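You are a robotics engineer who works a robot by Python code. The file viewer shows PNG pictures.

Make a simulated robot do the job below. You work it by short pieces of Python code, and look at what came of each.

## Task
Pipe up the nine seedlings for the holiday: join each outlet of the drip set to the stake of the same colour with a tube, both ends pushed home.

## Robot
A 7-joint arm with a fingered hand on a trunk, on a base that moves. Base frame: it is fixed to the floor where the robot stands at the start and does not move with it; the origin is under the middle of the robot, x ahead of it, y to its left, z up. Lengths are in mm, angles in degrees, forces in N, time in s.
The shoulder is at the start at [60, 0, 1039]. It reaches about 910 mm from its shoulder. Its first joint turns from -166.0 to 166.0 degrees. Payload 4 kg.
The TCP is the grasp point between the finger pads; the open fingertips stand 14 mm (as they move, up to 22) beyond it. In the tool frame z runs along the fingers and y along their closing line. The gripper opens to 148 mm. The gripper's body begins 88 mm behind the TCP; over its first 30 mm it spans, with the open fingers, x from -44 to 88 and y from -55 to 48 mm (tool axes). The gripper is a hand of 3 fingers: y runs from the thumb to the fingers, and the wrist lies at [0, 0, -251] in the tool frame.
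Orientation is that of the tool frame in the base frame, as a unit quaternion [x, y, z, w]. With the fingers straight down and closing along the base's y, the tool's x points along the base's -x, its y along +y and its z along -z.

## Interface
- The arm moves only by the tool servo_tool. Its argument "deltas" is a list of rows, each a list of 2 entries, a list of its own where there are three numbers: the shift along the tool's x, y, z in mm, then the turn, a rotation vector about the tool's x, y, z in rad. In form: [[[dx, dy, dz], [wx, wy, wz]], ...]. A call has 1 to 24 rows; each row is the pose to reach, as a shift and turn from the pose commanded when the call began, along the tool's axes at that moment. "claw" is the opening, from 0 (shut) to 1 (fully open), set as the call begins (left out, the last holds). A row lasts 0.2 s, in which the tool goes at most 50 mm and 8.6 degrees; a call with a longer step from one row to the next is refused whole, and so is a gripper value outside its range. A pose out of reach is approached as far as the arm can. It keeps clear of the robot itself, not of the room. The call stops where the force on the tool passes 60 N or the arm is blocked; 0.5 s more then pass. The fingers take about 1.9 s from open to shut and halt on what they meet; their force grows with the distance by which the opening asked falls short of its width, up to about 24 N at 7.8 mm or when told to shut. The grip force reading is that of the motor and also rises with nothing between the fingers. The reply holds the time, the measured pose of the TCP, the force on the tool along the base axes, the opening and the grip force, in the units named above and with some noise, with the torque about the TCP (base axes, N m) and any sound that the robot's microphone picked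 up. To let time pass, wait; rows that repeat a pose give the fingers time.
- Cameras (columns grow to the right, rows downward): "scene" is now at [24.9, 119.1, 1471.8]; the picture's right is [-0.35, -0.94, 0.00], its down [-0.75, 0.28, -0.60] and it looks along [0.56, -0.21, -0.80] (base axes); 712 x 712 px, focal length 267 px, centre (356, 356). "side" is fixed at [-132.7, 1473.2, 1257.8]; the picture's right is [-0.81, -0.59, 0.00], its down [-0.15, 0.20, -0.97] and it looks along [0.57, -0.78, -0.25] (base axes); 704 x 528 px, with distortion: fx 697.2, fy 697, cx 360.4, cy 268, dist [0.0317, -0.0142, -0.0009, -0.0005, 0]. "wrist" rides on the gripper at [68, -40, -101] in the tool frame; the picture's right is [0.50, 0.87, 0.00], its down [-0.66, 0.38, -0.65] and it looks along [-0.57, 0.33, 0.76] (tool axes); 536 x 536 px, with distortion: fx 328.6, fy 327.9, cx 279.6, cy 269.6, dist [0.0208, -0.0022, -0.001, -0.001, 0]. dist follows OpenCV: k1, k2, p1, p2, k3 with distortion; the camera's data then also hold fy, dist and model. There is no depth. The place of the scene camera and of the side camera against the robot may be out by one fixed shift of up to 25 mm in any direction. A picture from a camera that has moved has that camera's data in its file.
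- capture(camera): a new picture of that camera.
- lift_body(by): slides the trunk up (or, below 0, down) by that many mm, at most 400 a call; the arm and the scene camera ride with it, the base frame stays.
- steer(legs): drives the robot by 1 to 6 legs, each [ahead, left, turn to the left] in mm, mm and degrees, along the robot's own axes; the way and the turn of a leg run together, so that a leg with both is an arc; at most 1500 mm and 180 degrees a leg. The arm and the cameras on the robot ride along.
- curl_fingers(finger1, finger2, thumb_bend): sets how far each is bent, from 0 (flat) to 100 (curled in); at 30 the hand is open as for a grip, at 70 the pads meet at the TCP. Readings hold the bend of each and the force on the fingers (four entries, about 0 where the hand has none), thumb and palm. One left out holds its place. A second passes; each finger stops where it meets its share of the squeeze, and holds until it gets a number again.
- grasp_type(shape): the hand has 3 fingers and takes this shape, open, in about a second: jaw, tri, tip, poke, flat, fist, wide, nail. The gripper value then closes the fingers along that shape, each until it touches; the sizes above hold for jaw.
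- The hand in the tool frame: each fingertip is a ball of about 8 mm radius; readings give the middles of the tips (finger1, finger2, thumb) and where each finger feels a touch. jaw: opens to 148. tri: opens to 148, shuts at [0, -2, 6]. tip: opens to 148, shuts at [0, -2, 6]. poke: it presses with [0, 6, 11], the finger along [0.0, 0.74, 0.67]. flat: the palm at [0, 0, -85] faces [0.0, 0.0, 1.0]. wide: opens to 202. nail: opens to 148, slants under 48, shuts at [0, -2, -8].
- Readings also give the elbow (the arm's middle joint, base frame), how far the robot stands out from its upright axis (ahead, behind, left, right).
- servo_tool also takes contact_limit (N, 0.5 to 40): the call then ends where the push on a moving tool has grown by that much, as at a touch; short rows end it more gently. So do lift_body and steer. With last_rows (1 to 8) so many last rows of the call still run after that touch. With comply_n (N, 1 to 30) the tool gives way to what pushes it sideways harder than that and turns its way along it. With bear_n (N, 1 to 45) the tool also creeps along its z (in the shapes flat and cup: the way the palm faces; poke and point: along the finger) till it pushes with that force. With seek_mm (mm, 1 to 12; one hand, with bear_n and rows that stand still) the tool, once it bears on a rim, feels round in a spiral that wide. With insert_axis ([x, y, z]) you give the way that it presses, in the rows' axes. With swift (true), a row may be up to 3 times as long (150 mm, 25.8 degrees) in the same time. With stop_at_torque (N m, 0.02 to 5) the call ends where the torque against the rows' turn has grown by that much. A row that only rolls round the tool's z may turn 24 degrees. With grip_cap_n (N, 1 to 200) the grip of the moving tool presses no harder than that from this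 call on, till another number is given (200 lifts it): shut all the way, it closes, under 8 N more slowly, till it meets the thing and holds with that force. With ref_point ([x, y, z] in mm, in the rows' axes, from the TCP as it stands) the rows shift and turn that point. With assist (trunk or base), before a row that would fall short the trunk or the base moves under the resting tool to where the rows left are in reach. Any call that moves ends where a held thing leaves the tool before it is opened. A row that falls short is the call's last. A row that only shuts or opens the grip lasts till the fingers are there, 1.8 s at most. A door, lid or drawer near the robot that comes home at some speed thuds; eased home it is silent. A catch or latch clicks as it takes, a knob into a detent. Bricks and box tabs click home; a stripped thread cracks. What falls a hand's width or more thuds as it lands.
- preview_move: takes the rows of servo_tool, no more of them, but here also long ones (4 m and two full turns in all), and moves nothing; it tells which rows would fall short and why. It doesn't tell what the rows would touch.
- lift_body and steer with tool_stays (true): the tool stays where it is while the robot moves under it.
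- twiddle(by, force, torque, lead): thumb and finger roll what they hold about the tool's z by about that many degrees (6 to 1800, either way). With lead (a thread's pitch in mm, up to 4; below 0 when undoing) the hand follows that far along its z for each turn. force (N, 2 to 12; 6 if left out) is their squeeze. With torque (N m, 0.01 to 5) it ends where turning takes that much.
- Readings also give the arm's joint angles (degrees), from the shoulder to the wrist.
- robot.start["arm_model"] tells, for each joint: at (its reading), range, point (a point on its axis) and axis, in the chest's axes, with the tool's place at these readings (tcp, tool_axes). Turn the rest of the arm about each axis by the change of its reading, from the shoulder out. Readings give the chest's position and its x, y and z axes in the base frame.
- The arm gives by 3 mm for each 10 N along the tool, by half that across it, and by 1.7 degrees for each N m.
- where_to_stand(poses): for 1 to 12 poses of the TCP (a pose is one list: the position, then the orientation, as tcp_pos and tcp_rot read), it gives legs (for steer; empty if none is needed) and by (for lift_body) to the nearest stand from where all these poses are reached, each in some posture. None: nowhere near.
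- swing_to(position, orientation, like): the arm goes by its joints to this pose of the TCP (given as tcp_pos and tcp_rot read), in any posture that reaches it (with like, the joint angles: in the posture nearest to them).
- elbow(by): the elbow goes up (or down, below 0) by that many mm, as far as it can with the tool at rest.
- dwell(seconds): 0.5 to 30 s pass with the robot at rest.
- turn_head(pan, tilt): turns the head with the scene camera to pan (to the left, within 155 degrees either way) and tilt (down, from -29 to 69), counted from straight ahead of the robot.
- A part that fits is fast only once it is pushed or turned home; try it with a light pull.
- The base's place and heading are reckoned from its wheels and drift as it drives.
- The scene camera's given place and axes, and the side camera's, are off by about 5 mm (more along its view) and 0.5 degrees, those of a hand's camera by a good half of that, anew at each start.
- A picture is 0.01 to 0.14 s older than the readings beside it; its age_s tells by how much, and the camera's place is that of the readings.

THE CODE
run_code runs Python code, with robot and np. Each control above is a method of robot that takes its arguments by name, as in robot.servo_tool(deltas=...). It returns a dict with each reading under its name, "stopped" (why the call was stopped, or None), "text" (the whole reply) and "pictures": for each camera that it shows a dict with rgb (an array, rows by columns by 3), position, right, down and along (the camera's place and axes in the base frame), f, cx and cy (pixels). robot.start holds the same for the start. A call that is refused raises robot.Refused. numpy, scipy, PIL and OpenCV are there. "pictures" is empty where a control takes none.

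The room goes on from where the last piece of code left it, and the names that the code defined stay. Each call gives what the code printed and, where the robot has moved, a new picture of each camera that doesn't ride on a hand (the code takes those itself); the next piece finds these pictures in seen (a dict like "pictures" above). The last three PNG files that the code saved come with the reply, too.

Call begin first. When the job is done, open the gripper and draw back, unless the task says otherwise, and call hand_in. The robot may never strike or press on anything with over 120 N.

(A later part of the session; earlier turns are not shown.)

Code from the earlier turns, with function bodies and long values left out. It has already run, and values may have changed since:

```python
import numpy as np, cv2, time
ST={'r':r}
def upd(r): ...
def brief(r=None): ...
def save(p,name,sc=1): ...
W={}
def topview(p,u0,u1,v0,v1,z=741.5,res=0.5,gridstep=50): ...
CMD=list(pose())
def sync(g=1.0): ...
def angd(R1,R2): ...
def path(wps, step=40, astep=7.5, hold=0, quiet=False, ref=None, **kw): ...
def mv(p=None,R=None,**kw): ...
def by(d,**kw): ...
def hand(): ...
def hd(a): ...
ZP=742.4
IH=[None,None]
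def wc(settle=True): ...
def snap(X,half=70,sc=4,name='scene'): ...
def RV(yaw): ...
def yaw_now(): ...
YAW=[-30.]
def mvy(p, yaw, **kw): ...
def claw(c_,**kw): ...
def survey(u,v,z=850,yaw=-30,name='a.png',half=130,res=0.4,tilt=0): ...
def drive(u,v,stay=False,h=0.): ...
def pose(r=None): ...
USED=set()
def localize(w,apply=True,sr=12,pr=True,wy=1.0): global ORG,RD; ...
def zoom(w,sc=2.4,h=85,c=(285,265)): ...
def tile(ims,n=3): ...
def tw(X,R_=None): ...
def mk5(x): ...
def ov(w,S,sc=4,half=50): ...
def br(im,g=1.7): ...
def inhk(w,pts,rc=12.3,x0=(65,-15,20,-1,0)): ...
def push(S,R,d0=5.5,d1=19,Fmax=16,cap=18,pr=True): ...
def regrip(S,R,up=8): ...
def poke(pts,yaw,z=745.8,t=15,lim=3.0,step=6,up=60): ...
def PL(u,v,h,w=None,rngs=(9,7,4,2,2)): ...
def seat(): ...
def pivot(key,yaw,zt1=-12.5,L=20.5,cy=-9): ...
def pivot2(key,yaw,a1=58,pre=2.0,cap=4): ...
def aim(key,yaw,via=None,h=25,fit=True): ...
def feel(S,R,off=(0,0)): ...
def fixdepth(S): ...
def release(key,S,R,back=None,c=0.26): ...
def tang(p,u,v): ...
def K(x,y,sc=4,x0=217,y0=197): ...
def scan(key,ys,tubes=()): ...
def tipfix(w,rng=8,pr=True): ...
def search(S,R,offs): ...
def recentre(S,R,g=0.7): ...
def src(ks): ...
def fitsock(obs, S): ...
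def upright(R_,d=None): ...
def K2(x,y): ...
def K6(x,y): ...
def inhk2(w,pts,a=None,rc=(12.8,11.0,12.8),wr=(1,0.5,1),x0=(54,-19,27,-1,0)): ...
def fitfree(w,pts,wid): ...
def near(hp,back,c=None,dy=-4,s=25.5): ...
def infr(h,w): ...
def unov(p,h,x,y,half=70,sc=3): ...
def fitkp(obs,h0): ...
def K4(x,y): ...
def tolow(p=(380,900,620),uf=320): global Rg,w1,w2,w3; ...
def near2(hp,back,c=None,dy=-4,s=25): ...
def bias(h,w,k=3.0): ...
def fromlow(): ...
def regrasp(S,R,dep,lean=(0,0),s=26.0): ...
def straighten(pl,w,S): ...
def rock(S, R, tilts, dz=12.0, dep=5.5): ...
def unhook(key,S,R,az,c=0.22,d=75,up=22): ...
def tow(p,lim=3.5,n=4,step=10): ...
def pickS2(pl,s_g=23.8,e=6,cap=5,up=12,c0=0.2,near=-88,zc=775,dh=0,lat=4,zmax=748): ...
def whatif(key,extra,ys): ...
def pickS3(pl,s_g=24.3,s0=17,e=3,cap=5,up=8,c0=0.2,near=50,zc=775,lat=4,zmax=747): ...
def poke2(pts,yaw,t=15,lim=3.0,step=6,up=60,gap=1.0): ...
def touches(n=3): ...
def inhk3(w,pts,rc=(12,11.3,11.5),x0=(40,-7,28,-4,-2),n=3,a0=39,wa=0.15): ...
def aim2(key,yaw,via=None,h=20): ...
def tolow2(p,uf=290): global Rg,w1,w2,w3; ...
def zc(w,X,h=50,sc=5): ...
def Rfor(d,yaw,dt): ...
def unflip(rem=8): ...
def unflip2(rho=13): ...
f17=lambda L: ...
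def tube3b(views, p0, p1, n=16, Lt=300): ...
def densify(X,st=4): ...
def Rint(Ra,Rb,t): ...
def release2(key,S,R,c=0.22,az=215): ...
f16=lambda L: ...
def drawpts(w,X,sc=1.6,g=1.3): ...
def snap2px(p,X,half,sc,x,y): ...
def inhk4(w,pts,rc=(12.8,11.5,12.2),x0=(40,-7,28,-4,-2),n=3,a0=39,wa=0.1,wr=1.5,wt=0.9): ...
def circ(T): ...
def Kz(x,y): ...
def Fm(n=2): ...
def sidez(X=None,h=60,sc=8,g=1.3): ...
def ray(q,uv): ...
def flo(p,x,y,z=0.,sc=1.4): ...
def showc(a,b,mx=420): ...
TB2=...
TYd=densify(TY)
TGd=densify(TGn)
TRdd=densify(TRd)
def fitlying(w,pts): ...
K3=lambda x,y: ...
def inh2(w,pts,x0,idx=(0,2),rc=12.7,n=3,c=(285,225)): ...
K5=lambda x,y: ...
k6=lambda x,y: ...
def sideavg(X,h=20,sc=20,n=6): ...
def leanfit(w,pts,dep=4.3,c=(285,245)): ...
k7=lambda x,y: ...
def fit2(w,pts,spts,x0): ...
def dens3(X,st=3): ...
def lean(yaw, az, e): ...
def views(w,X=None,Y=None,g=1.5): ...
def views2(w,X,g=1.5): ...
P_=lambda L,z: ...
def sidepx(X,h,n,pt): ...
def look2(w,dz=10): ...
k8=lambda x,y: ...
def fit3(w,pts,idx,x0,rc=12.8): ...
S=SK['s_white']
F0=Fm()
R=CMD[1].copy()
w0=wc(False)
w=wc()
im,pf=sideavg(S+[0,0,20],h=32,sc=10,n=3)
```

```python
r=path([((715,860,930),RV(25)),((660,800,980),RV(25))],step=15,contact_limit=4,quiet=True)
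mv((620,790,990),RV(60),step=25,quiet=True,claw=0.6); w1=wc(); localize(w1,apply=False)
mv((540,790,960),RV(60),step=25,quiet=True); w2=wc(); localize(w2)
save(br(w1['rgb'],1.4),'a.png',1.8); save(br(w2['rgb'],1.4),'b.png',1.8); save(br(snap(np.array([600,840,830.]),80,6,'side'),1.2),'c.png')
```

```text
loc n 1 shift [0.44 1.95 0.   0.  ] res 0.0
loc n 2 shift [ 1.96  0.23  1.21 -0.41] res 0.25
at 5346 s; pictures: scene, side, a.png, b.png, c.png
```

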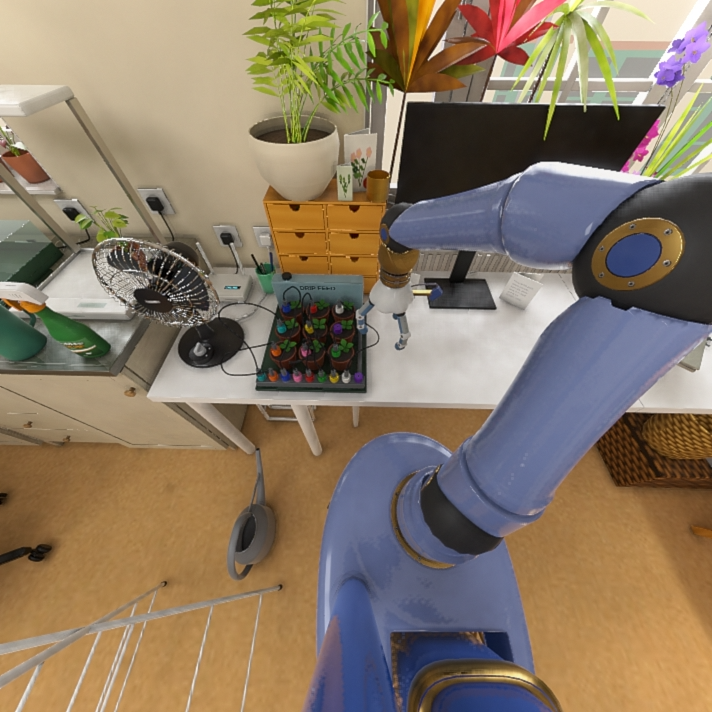

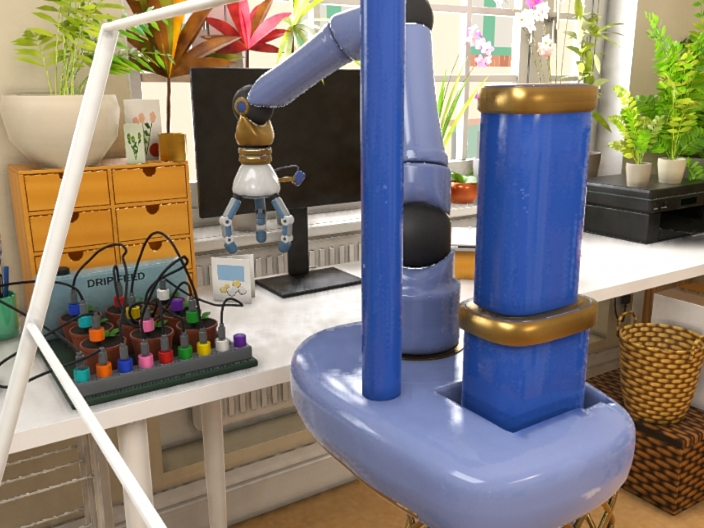

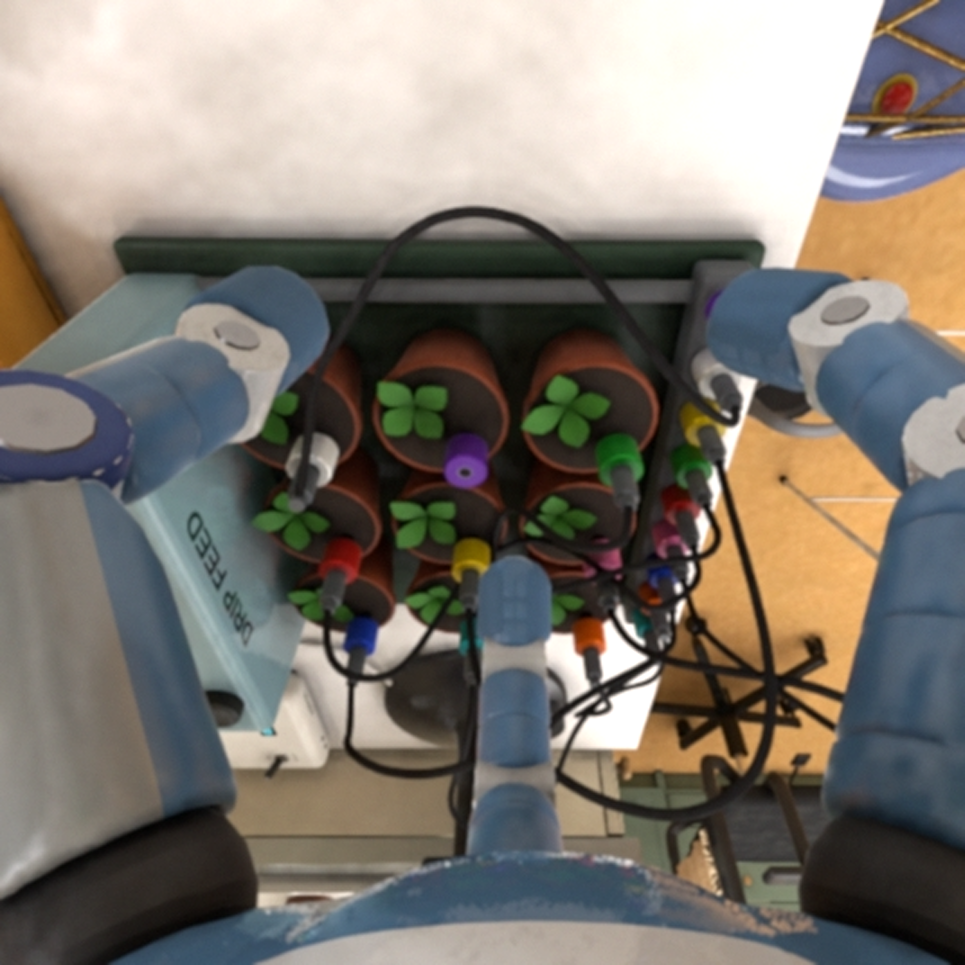

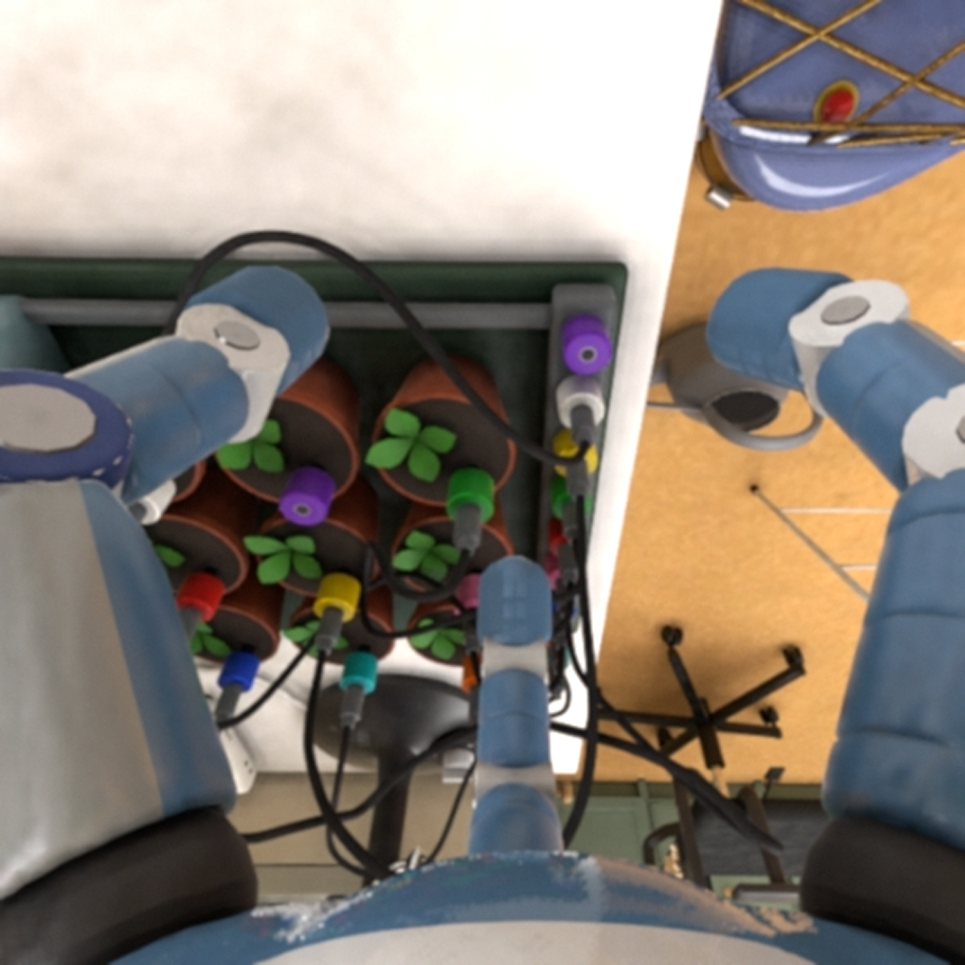

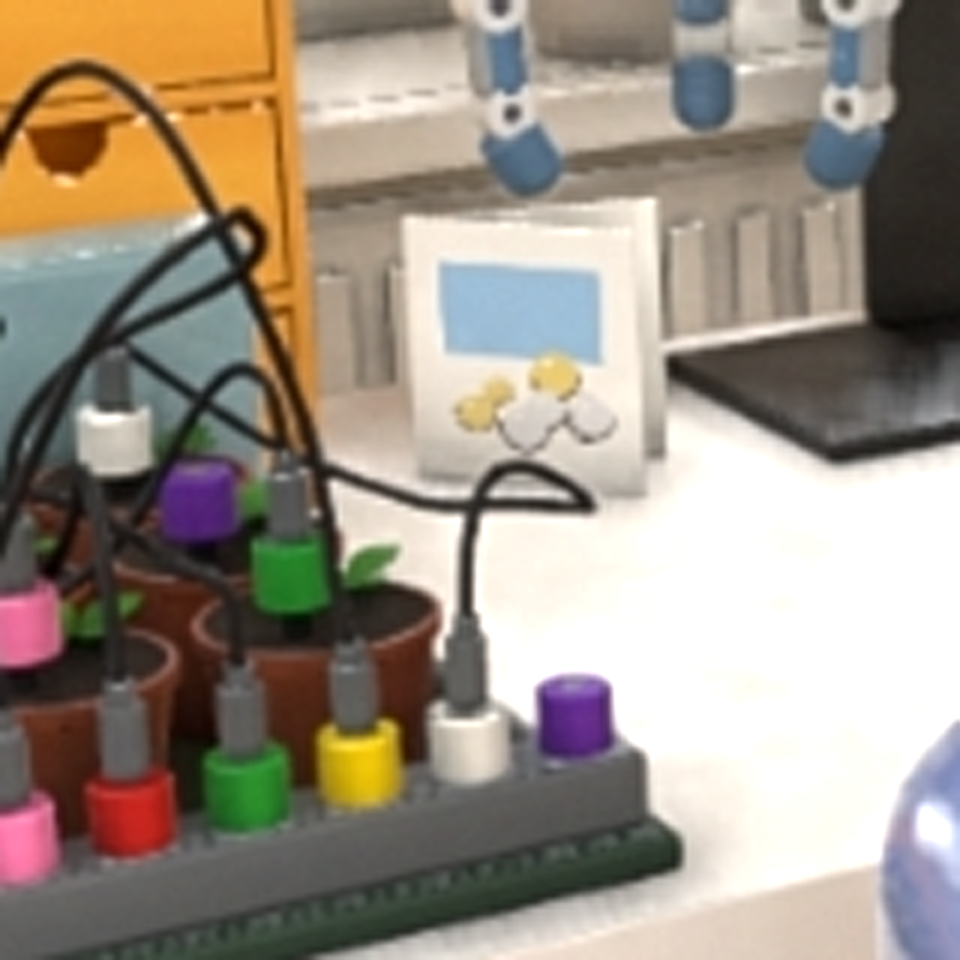

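```python
TWh=dens3(np.array([(499,884,825),(503,884,855),(520,878,866),(560,850,852),(600,812,830),(645,790,815),(690,808,818),(715,850,832),(724,890,850),(729,918,864)],float),6)
TUB=[TB2,TYd,TGd,TRdd,TWh]
save(tile([drawpts(w1,TWh[::2],1.2),drawpts(w2,TWh[::2],1.2)],2),'a.png')
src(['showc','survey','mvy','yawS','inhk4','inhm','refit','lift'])
```

```text
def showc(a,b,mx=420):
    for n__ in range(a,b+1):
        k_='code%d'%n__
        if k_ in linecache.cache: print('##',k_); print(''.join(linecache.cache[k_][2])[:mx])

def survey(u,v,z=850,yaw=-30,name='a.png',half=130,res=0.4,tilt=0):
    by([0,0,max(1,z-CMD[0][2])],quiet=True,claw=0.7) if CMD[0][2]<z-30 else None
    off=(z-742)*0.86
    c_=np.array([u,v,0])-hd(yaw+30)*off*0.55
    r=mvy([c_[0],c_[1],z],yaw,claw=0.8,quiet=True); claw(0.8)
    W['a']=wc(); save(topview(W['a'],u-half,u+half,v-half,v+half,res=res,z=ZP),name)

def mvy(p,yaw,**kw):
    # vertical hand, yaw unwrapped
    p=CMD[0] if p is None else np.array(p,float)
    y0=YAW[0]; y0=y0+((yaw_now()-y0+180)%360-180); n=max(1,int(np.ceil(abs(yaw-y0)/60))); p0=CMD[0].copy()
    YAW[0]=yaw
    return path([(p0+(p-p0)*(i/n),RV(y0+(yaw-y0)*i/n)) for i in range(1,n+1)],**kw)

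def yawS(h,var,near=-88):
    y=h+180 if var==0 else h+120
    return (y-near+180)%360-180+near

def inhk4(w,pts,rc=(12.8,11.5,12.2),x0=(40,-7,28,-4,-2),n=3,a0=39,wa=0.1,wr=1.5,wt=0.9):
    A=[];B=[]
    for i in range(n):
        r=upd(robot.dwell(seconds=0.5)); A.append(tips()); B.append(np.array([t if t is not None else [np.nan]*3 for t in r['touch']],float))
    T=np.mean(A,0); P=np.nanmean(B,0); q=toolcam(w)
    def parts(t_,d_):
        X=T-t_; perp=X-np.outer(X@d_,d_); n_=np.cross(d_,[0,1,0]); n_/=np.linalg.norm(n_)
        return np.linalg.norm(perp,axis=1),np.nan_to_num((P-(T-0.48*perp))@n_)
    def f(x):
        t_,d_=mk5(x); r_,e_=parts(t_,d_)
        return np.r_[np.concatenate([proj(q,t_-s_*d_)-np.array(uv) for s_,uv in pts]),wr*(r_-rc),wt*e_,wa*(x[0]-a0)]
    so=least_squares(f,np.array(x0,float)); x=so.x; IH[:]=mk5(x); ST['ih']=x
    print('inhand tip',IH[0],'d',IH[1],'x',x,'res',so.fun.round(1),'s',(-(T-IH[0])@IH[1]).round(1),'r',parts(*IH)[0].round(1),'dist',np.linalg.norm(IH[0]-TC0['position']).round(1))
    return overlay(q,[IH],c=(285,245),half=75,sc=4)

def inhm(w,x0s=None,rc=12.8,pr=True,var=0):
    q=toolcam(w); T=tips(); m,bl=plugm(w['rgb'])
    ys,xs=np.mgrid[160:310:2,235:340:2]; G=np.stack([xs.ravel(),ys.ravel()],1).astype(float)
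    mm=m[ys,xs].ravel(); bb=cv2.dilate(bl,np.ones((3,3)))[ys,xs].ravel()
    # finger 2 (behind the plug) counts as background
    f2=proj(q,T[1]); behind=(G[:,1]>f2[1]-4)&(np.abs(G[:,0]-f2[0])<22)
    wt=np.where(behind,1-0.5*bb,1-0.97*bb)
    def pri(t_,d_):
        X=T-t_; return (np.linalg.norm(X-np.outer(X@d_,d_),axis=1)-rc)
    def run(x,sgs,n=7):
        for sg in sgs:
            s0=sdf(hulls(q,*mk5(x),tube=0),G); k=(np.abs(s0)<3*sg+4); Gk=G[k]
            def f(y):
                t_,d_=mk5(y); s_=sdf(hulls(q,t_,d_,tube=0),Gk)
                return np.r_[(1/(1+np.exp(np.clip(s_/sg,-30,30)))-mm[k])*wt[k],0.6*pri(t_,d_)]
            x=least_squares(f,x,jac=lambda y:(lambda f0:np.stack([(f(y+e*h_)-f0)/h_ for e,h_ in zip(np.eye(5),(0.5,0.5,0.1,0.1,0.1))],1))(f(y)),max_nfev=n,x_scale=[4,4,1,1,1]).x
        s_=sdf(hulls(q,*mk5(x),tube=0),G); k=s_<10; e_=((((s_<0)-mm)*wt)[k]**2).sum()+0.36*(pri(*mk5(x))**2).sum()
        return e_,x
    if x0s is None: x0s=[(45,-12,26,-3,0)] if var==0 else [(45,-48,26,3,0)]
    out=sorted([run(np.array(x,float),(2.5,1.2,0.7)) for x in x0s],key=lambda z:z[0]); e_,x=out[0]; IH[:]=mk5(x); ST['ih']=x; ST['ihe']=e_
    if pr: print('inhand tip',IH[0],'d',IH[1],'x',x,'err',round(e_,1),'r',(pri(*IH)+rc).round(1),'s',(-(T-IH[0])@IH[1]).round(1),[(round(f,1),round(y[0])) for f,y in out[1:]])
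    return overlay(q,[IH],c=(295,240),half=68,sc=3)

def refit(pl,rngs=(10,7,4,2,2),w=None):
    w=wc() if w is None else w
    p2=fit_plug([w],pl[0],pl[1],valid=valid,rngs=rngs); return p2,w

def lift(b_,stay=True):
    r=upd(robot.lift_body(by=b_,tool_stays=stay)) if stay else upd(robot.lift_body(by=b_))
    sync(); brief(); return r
at 5346 s; pictures: a.png
```

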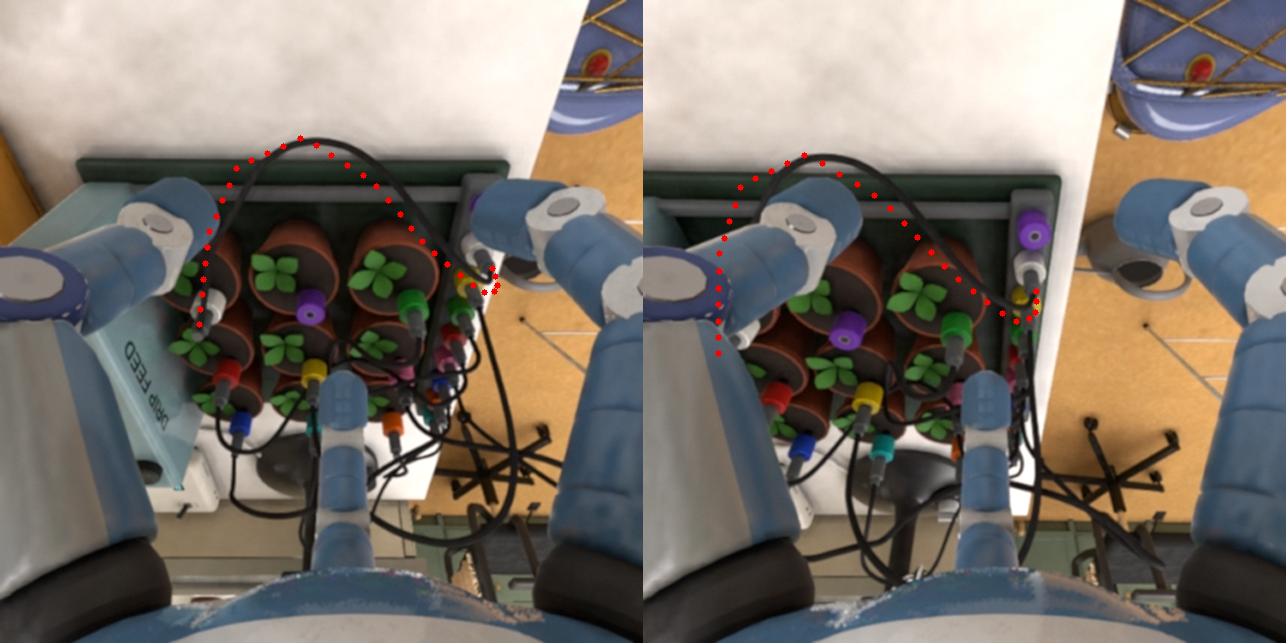

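```python
YAW[0]=60
r=mvy([600,650,1000],-30,quiet=True,claw=0.5); brief()
r=drive(60,-150); print(pose()[0])
survey(720,-330,z=980,yaw=-30,half=190,res=0.45); save(W['a'],'b.png',1.5); brief(ST['r'])
```

```text
t 5349.3 pos [600.8  652.57 999.95] F [-0.13  0.27  0.2 ] w 73.7 gf 0.0 q [38, 20, 37, 95, -12, 69, -56] stop None 
base (array([  70.69, -152.69]), 2.8612626358281297) None
[ 575.8  -194.13  999.15]
t 5357.7 pos [ 606.69 -331.48  979.45] F [-0.48  0.55  0.  ] w 116.0 gf 0.0 q [45, 31, 31, 82, -16, 72, -70] stop None
at 5358 s; pictures: scene, side, a.png, b.png
```

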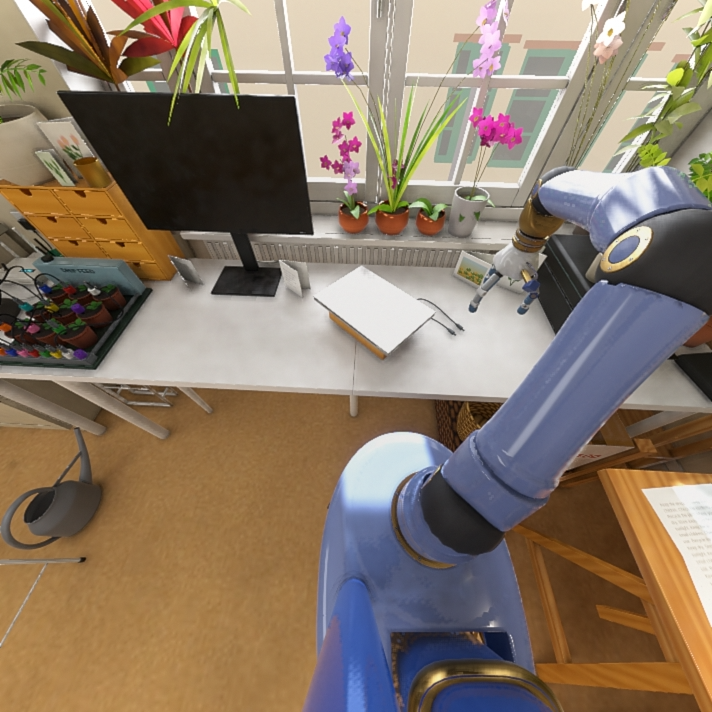

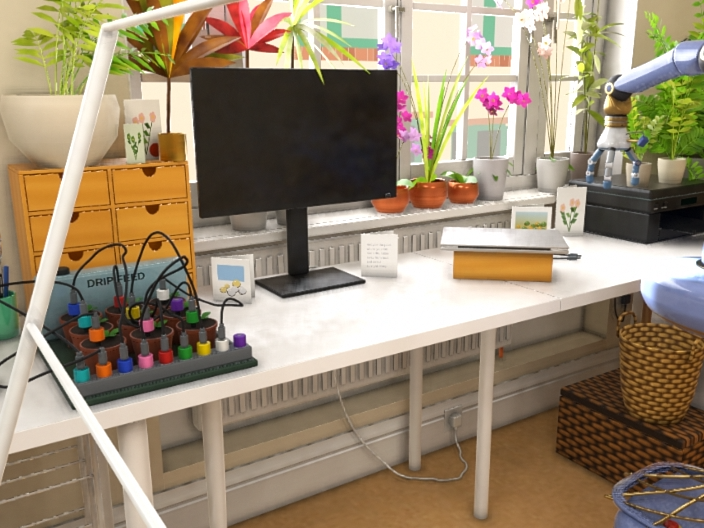

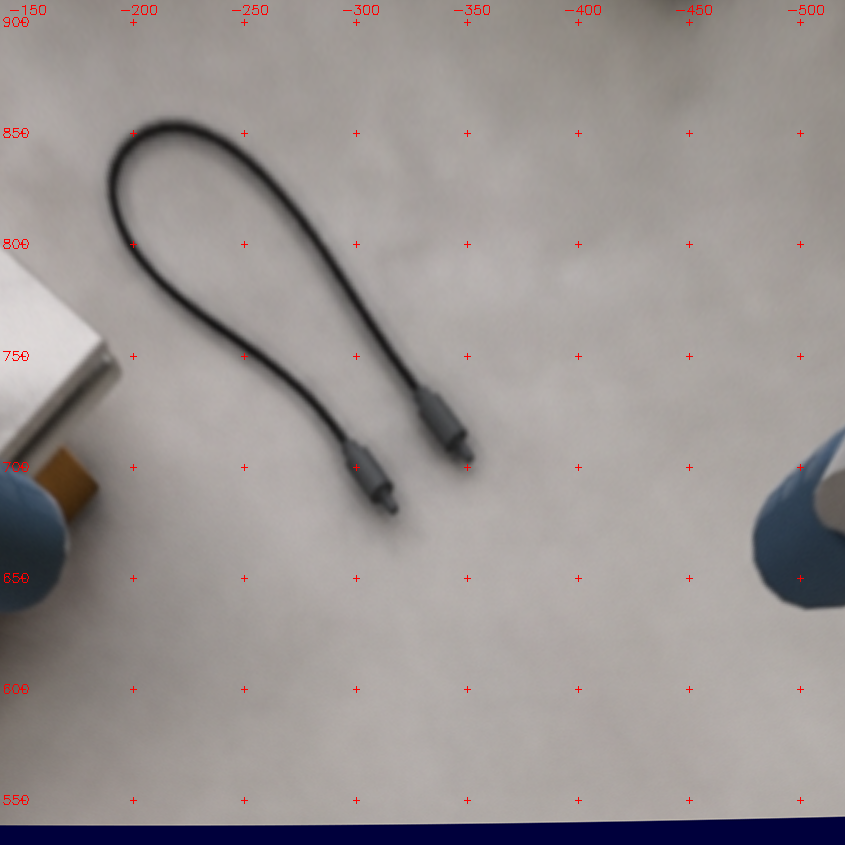

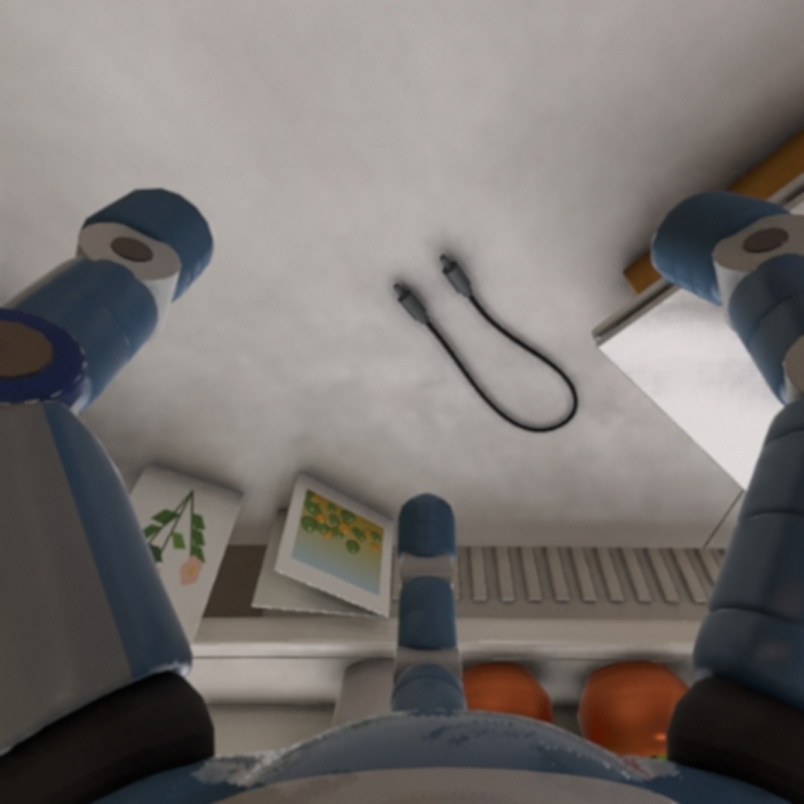

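```python
print('laptop corner',flo(W['a'],596,335,835,1.5),flo(W['a'],596,335,800,1.5))
r=mvy([660,-390,900],-100,quiet=True,claw=0.6)
survey(705,-335,z=860,yaw=-130,half=90,res=0.25); save(W['a'],'b.png',1.3); brief(ST['r'])
plA=PL(679,-318,214); plB=PL(702,-352,217)
```

```text
laptop corner [ 686. -230.  835.] [ 709. -215.  800.]
t 5362.7 pos [ 717.82 -276.64  860.25] F [-0.36 -0.17 -0.3 ] w 115.6 gf 0.1 q [19, 52, 7, 62, -7, 66, 31] stop None 
plug [ 677.12 -318.36  742.4 ] -144.1 (0.03, [74])
plug [ 701.79 -350.78  742.4 ] -142.7 (0.01, [69])
at 5363 s; pictures: scene, side, a.png, b.png
```

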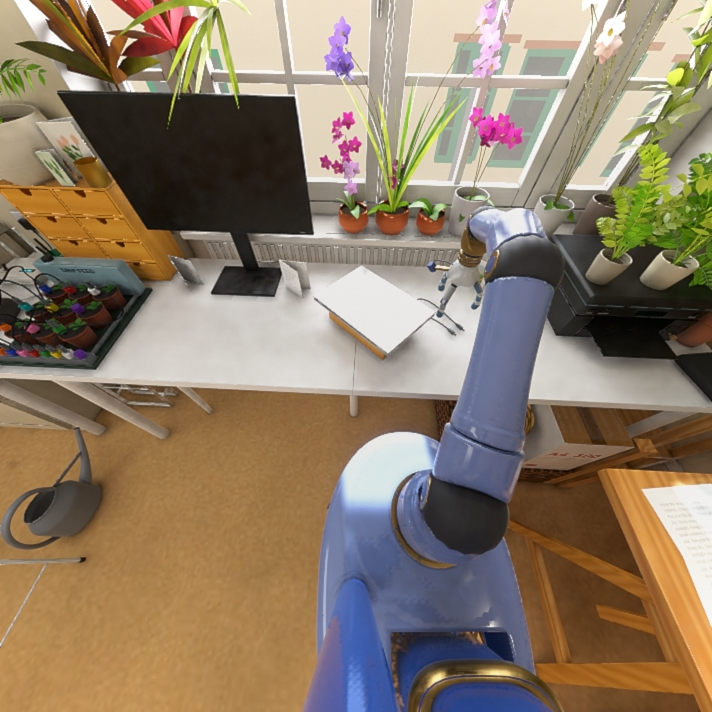

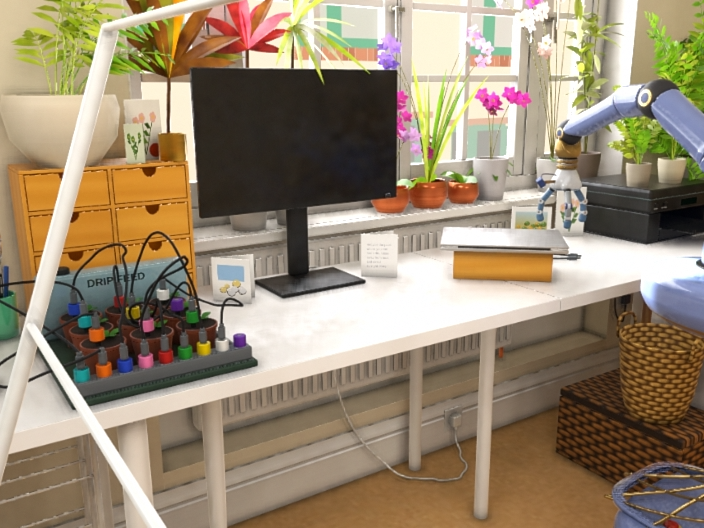

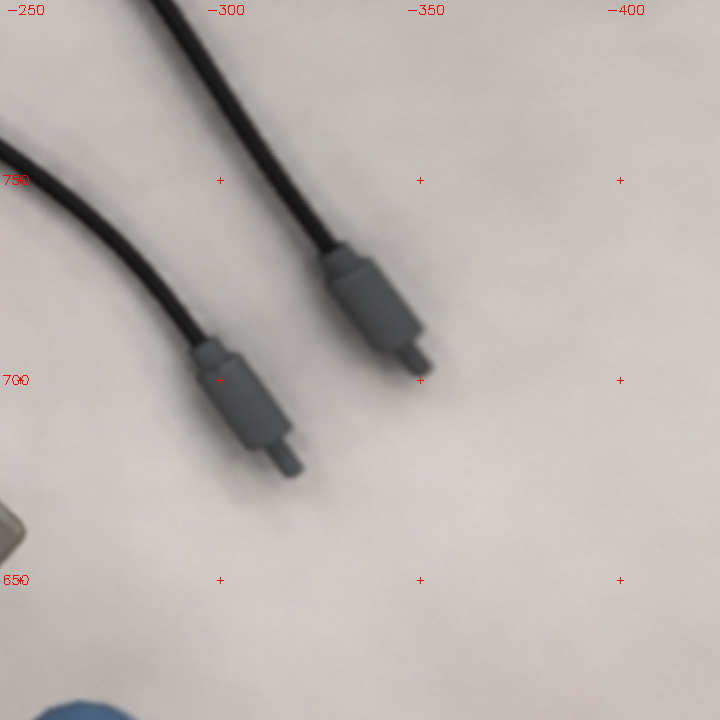

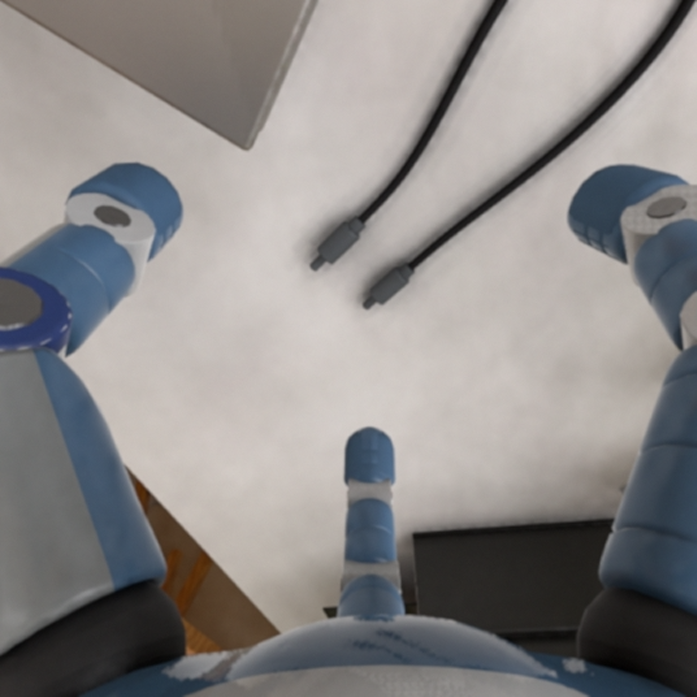

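```python
print([flo(W['a'],248,150,z_,1.3) for z_ in (835,820,800,780)])
by([0,-20,35],quiet=True)
r=mvy([725,-385,880],-146,quiet=True)
mid=0.5*(plA[0]+plB[0])-27*plA[1]; dB=hd(-54)
pts=[mid,mid+42*dB]
print(pts, poke2(pts,-146,lim=3.0,step=5))
r=mvy([690,-380,870],-60,quiet=True,claw=0.5); W['a']=wc()
save(topview(W['a'],620,860,-440,-200,res=0.33,z=ZP),'a.png')
```

```text
[array([ 691., -229.,  835.]), array([ 686., -233.,  820.]), array([ 680., -237.,  800.]), array([ 674., -242.,  780.])]
t 5373.1 pos [ 743.95 -365.33  765.25] F [-0.14 -0.4   1.3 ] w 103.1 gf 0.1 q [17, 60, -4, 65, -9, 44, 47] stop stopped in row 11: the force on the tool changed by as much as was asked; the commanded pose now lies on the row's line, as far along as the tool got 
z 745.4007489447648
[array([ 711.31, -318.72,  742.4 ]), array([ 736. , -352.7,  742.4])] None
at 5381 s; pictures: scene, side, a.png
```

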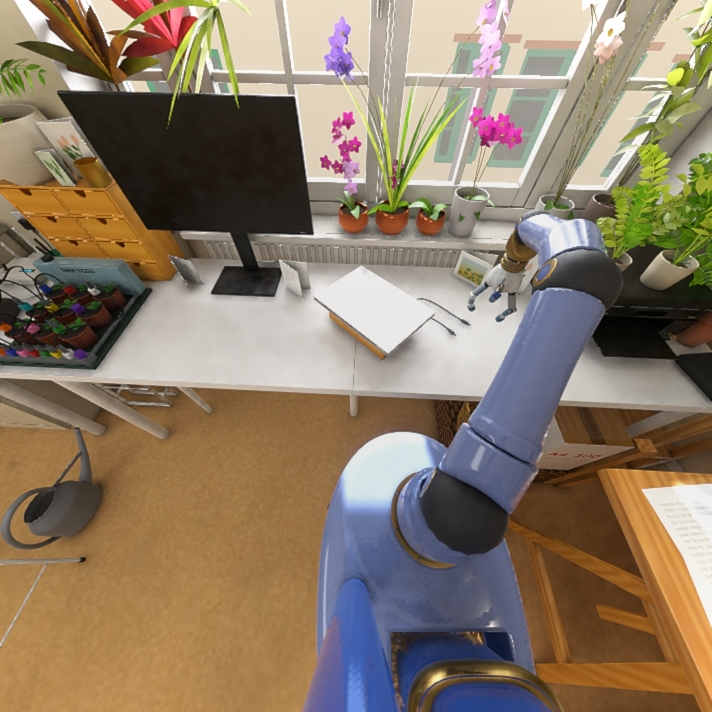

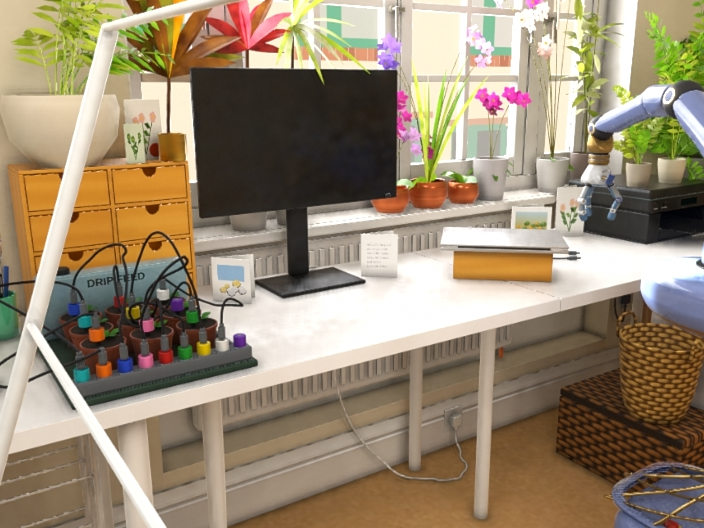

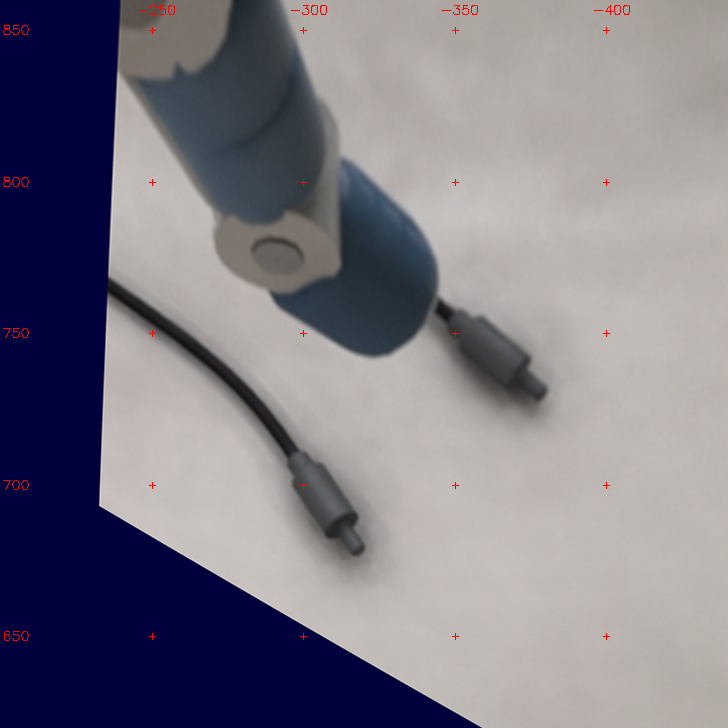

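```python
pl=PL(677,-319,216)
upd(robot.grasp_type(shape='nail')); claw(0.3)
r=mvy([690,-370,860],36,quiet=True)
ok=pickS2(pl,s_g=24.9,c0=0.2,near=36,lat=4.5); print(ok)
if ok: save(br(seat(),1.4),'a.png')
brief()
```

```text
plug [ 677.44 -318.94  742.4 ] -145.9 (0.24, [94])
refit [-0.9  1.8  0. ] -148.9 (0.12, [120])
t 5396.0 pos [ 695.96 -301.66  736.55] F [-0.6  -0.61  0.2 ] w 29.9 gf 0.2 q [30, 66, 29, 63, -35, 63, -116] stop stopped in row 15: the force on the tool changed by as much as was asked; the commanded pose now lies on the row's line, as far along as the tool got 
z1 744.5167532812467
  tips [[19.1, 11.5, -7.2], [-19.4, 10.5, -8.8], [-0.3, -23.1, -8.0]] ff [0.1, 0.6, 0.1, 0.1, 0.1, 0.0] gf 0.2 touch [None, [-20.3, 10.8, -1.3], None] F [-0.6  -0.61  0.2 ]
  tips [[9.6, 7.4, -10.7], [-11.2, 8.3, -10.5], [0.0, -16.0, -9.1]] ff [2.3, 2.6, 0.0, 0.0, 3.9, 0.0] gf 4.9 touch [[8.6, 2.8, -6.7], [-9.2, 2.1, -7.3], [-0.1, -10.1, -7.0]] F [ 0.03 -0.54 -0.2 ]
True
  tips [[7.9, 6.4, -8.6], [-9.1, 6.3, -9.2], [-0.4, -15.9, -8.7]] ff [4.8, 5.2, 0.1, 0.0, 8.1, 0.0] gf 8.0 touch [[6.9, 0.8, -5.8], [-7.5, 2.2, -8.5], [1.6, -10.6, -7.0]] F [ 0.13 -0.05 -0.1 ]
t 5402.9 pos [ 694.82 -300.65  753.15] F [ 0.13 -0.05 -0.1 ] w 11.8 gf 8.0 q [30, 65, 29, 64, -34, 64, -117] stop None
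at 5403 s; pictures: scene, side, p.png, a.png
```

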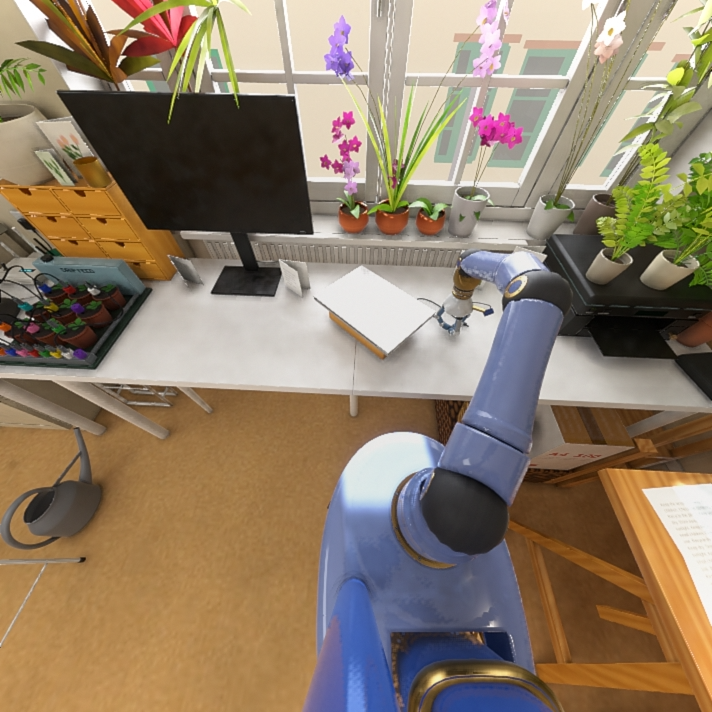

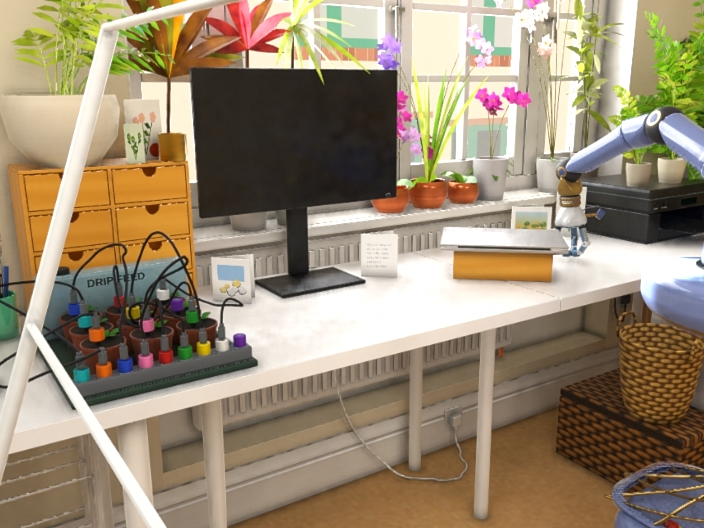

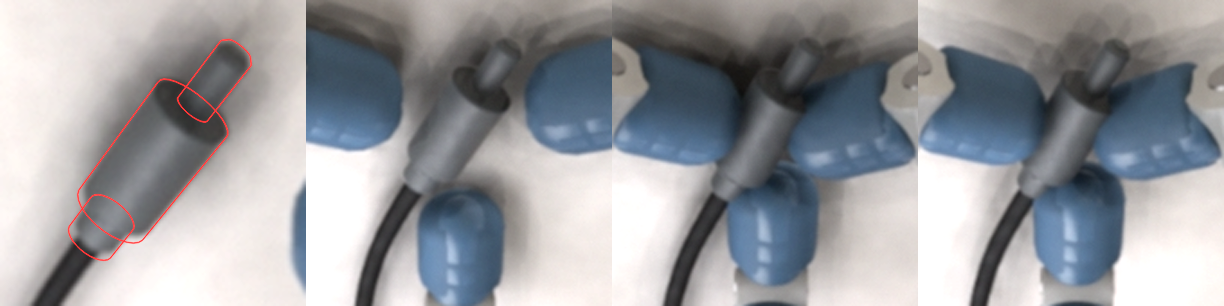

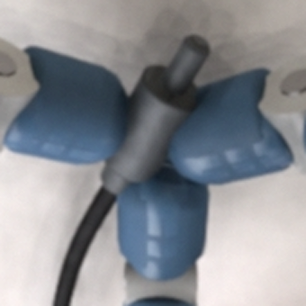

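```python
ims=[]
YAW[0]=yaw_now()
r=mvy([680,-380,800],20,step=8,quiet=True,contact_limit=3); ims.append(snap([680,-340,830],60,5,'side'))
r=mvy([660,-400,950],0,step=10,quiet=True); ims.append(snap([680,-380,860],60,5,'side')); hand()
r=mvy([610,-370,1110],-10,step=12,quiet=True); ims.append(snap([600,-380,900],100,3,'side'))
r=mvy([580,-330,1215],-20,step=12,quiet=True); upd(robot.dwell(seconds=1.5)); ims.append(snap([600,-380,950],100,3,'side')); hand(); brief()
save(tile(ims,2),'a.png'); save(br(wc()['rgb'],1.3),'b.png',1.3)
```

```text
tips [[8.2, 6.9, -9.6], [-9.1, 6.3, -9.2], [-0.1, -14.9, -8.0]] ff [4.9, 5.5, 0.0, 0.1, 8.7, 0.0] gf 8.6 touch [[7.5, 1.0, -7.8], [-6.9, 2.2, -6.9], [1.1, -10.1, -7.2]] F [-0.08  0.18 -0.9 ]
  tips [[7.4, 7.5, -9.2], [-9.1, 6.3, -9.2], [-0.1, -14.9, -8.0]] ff [5.1, 6.7, 0.1, 0.1, 10.4, 0.0] gf 9.1 touch [[6.9, 2.2, -8.2], [-7.2, 2.1, -4.6], [1.6, -10.1, -6.8]] F [ 0.18 -0.14  0.  ]
t 5420.8 pos [ 578.7  -330.88 1213.95] F [ 0.18 -0.14  0.  ] w 10.5 gf 9.1 q [35, 32, 27, 35, -15, 115, -86] stop None
at 5422 s; pictures: scene, side, a.png, b.png
```

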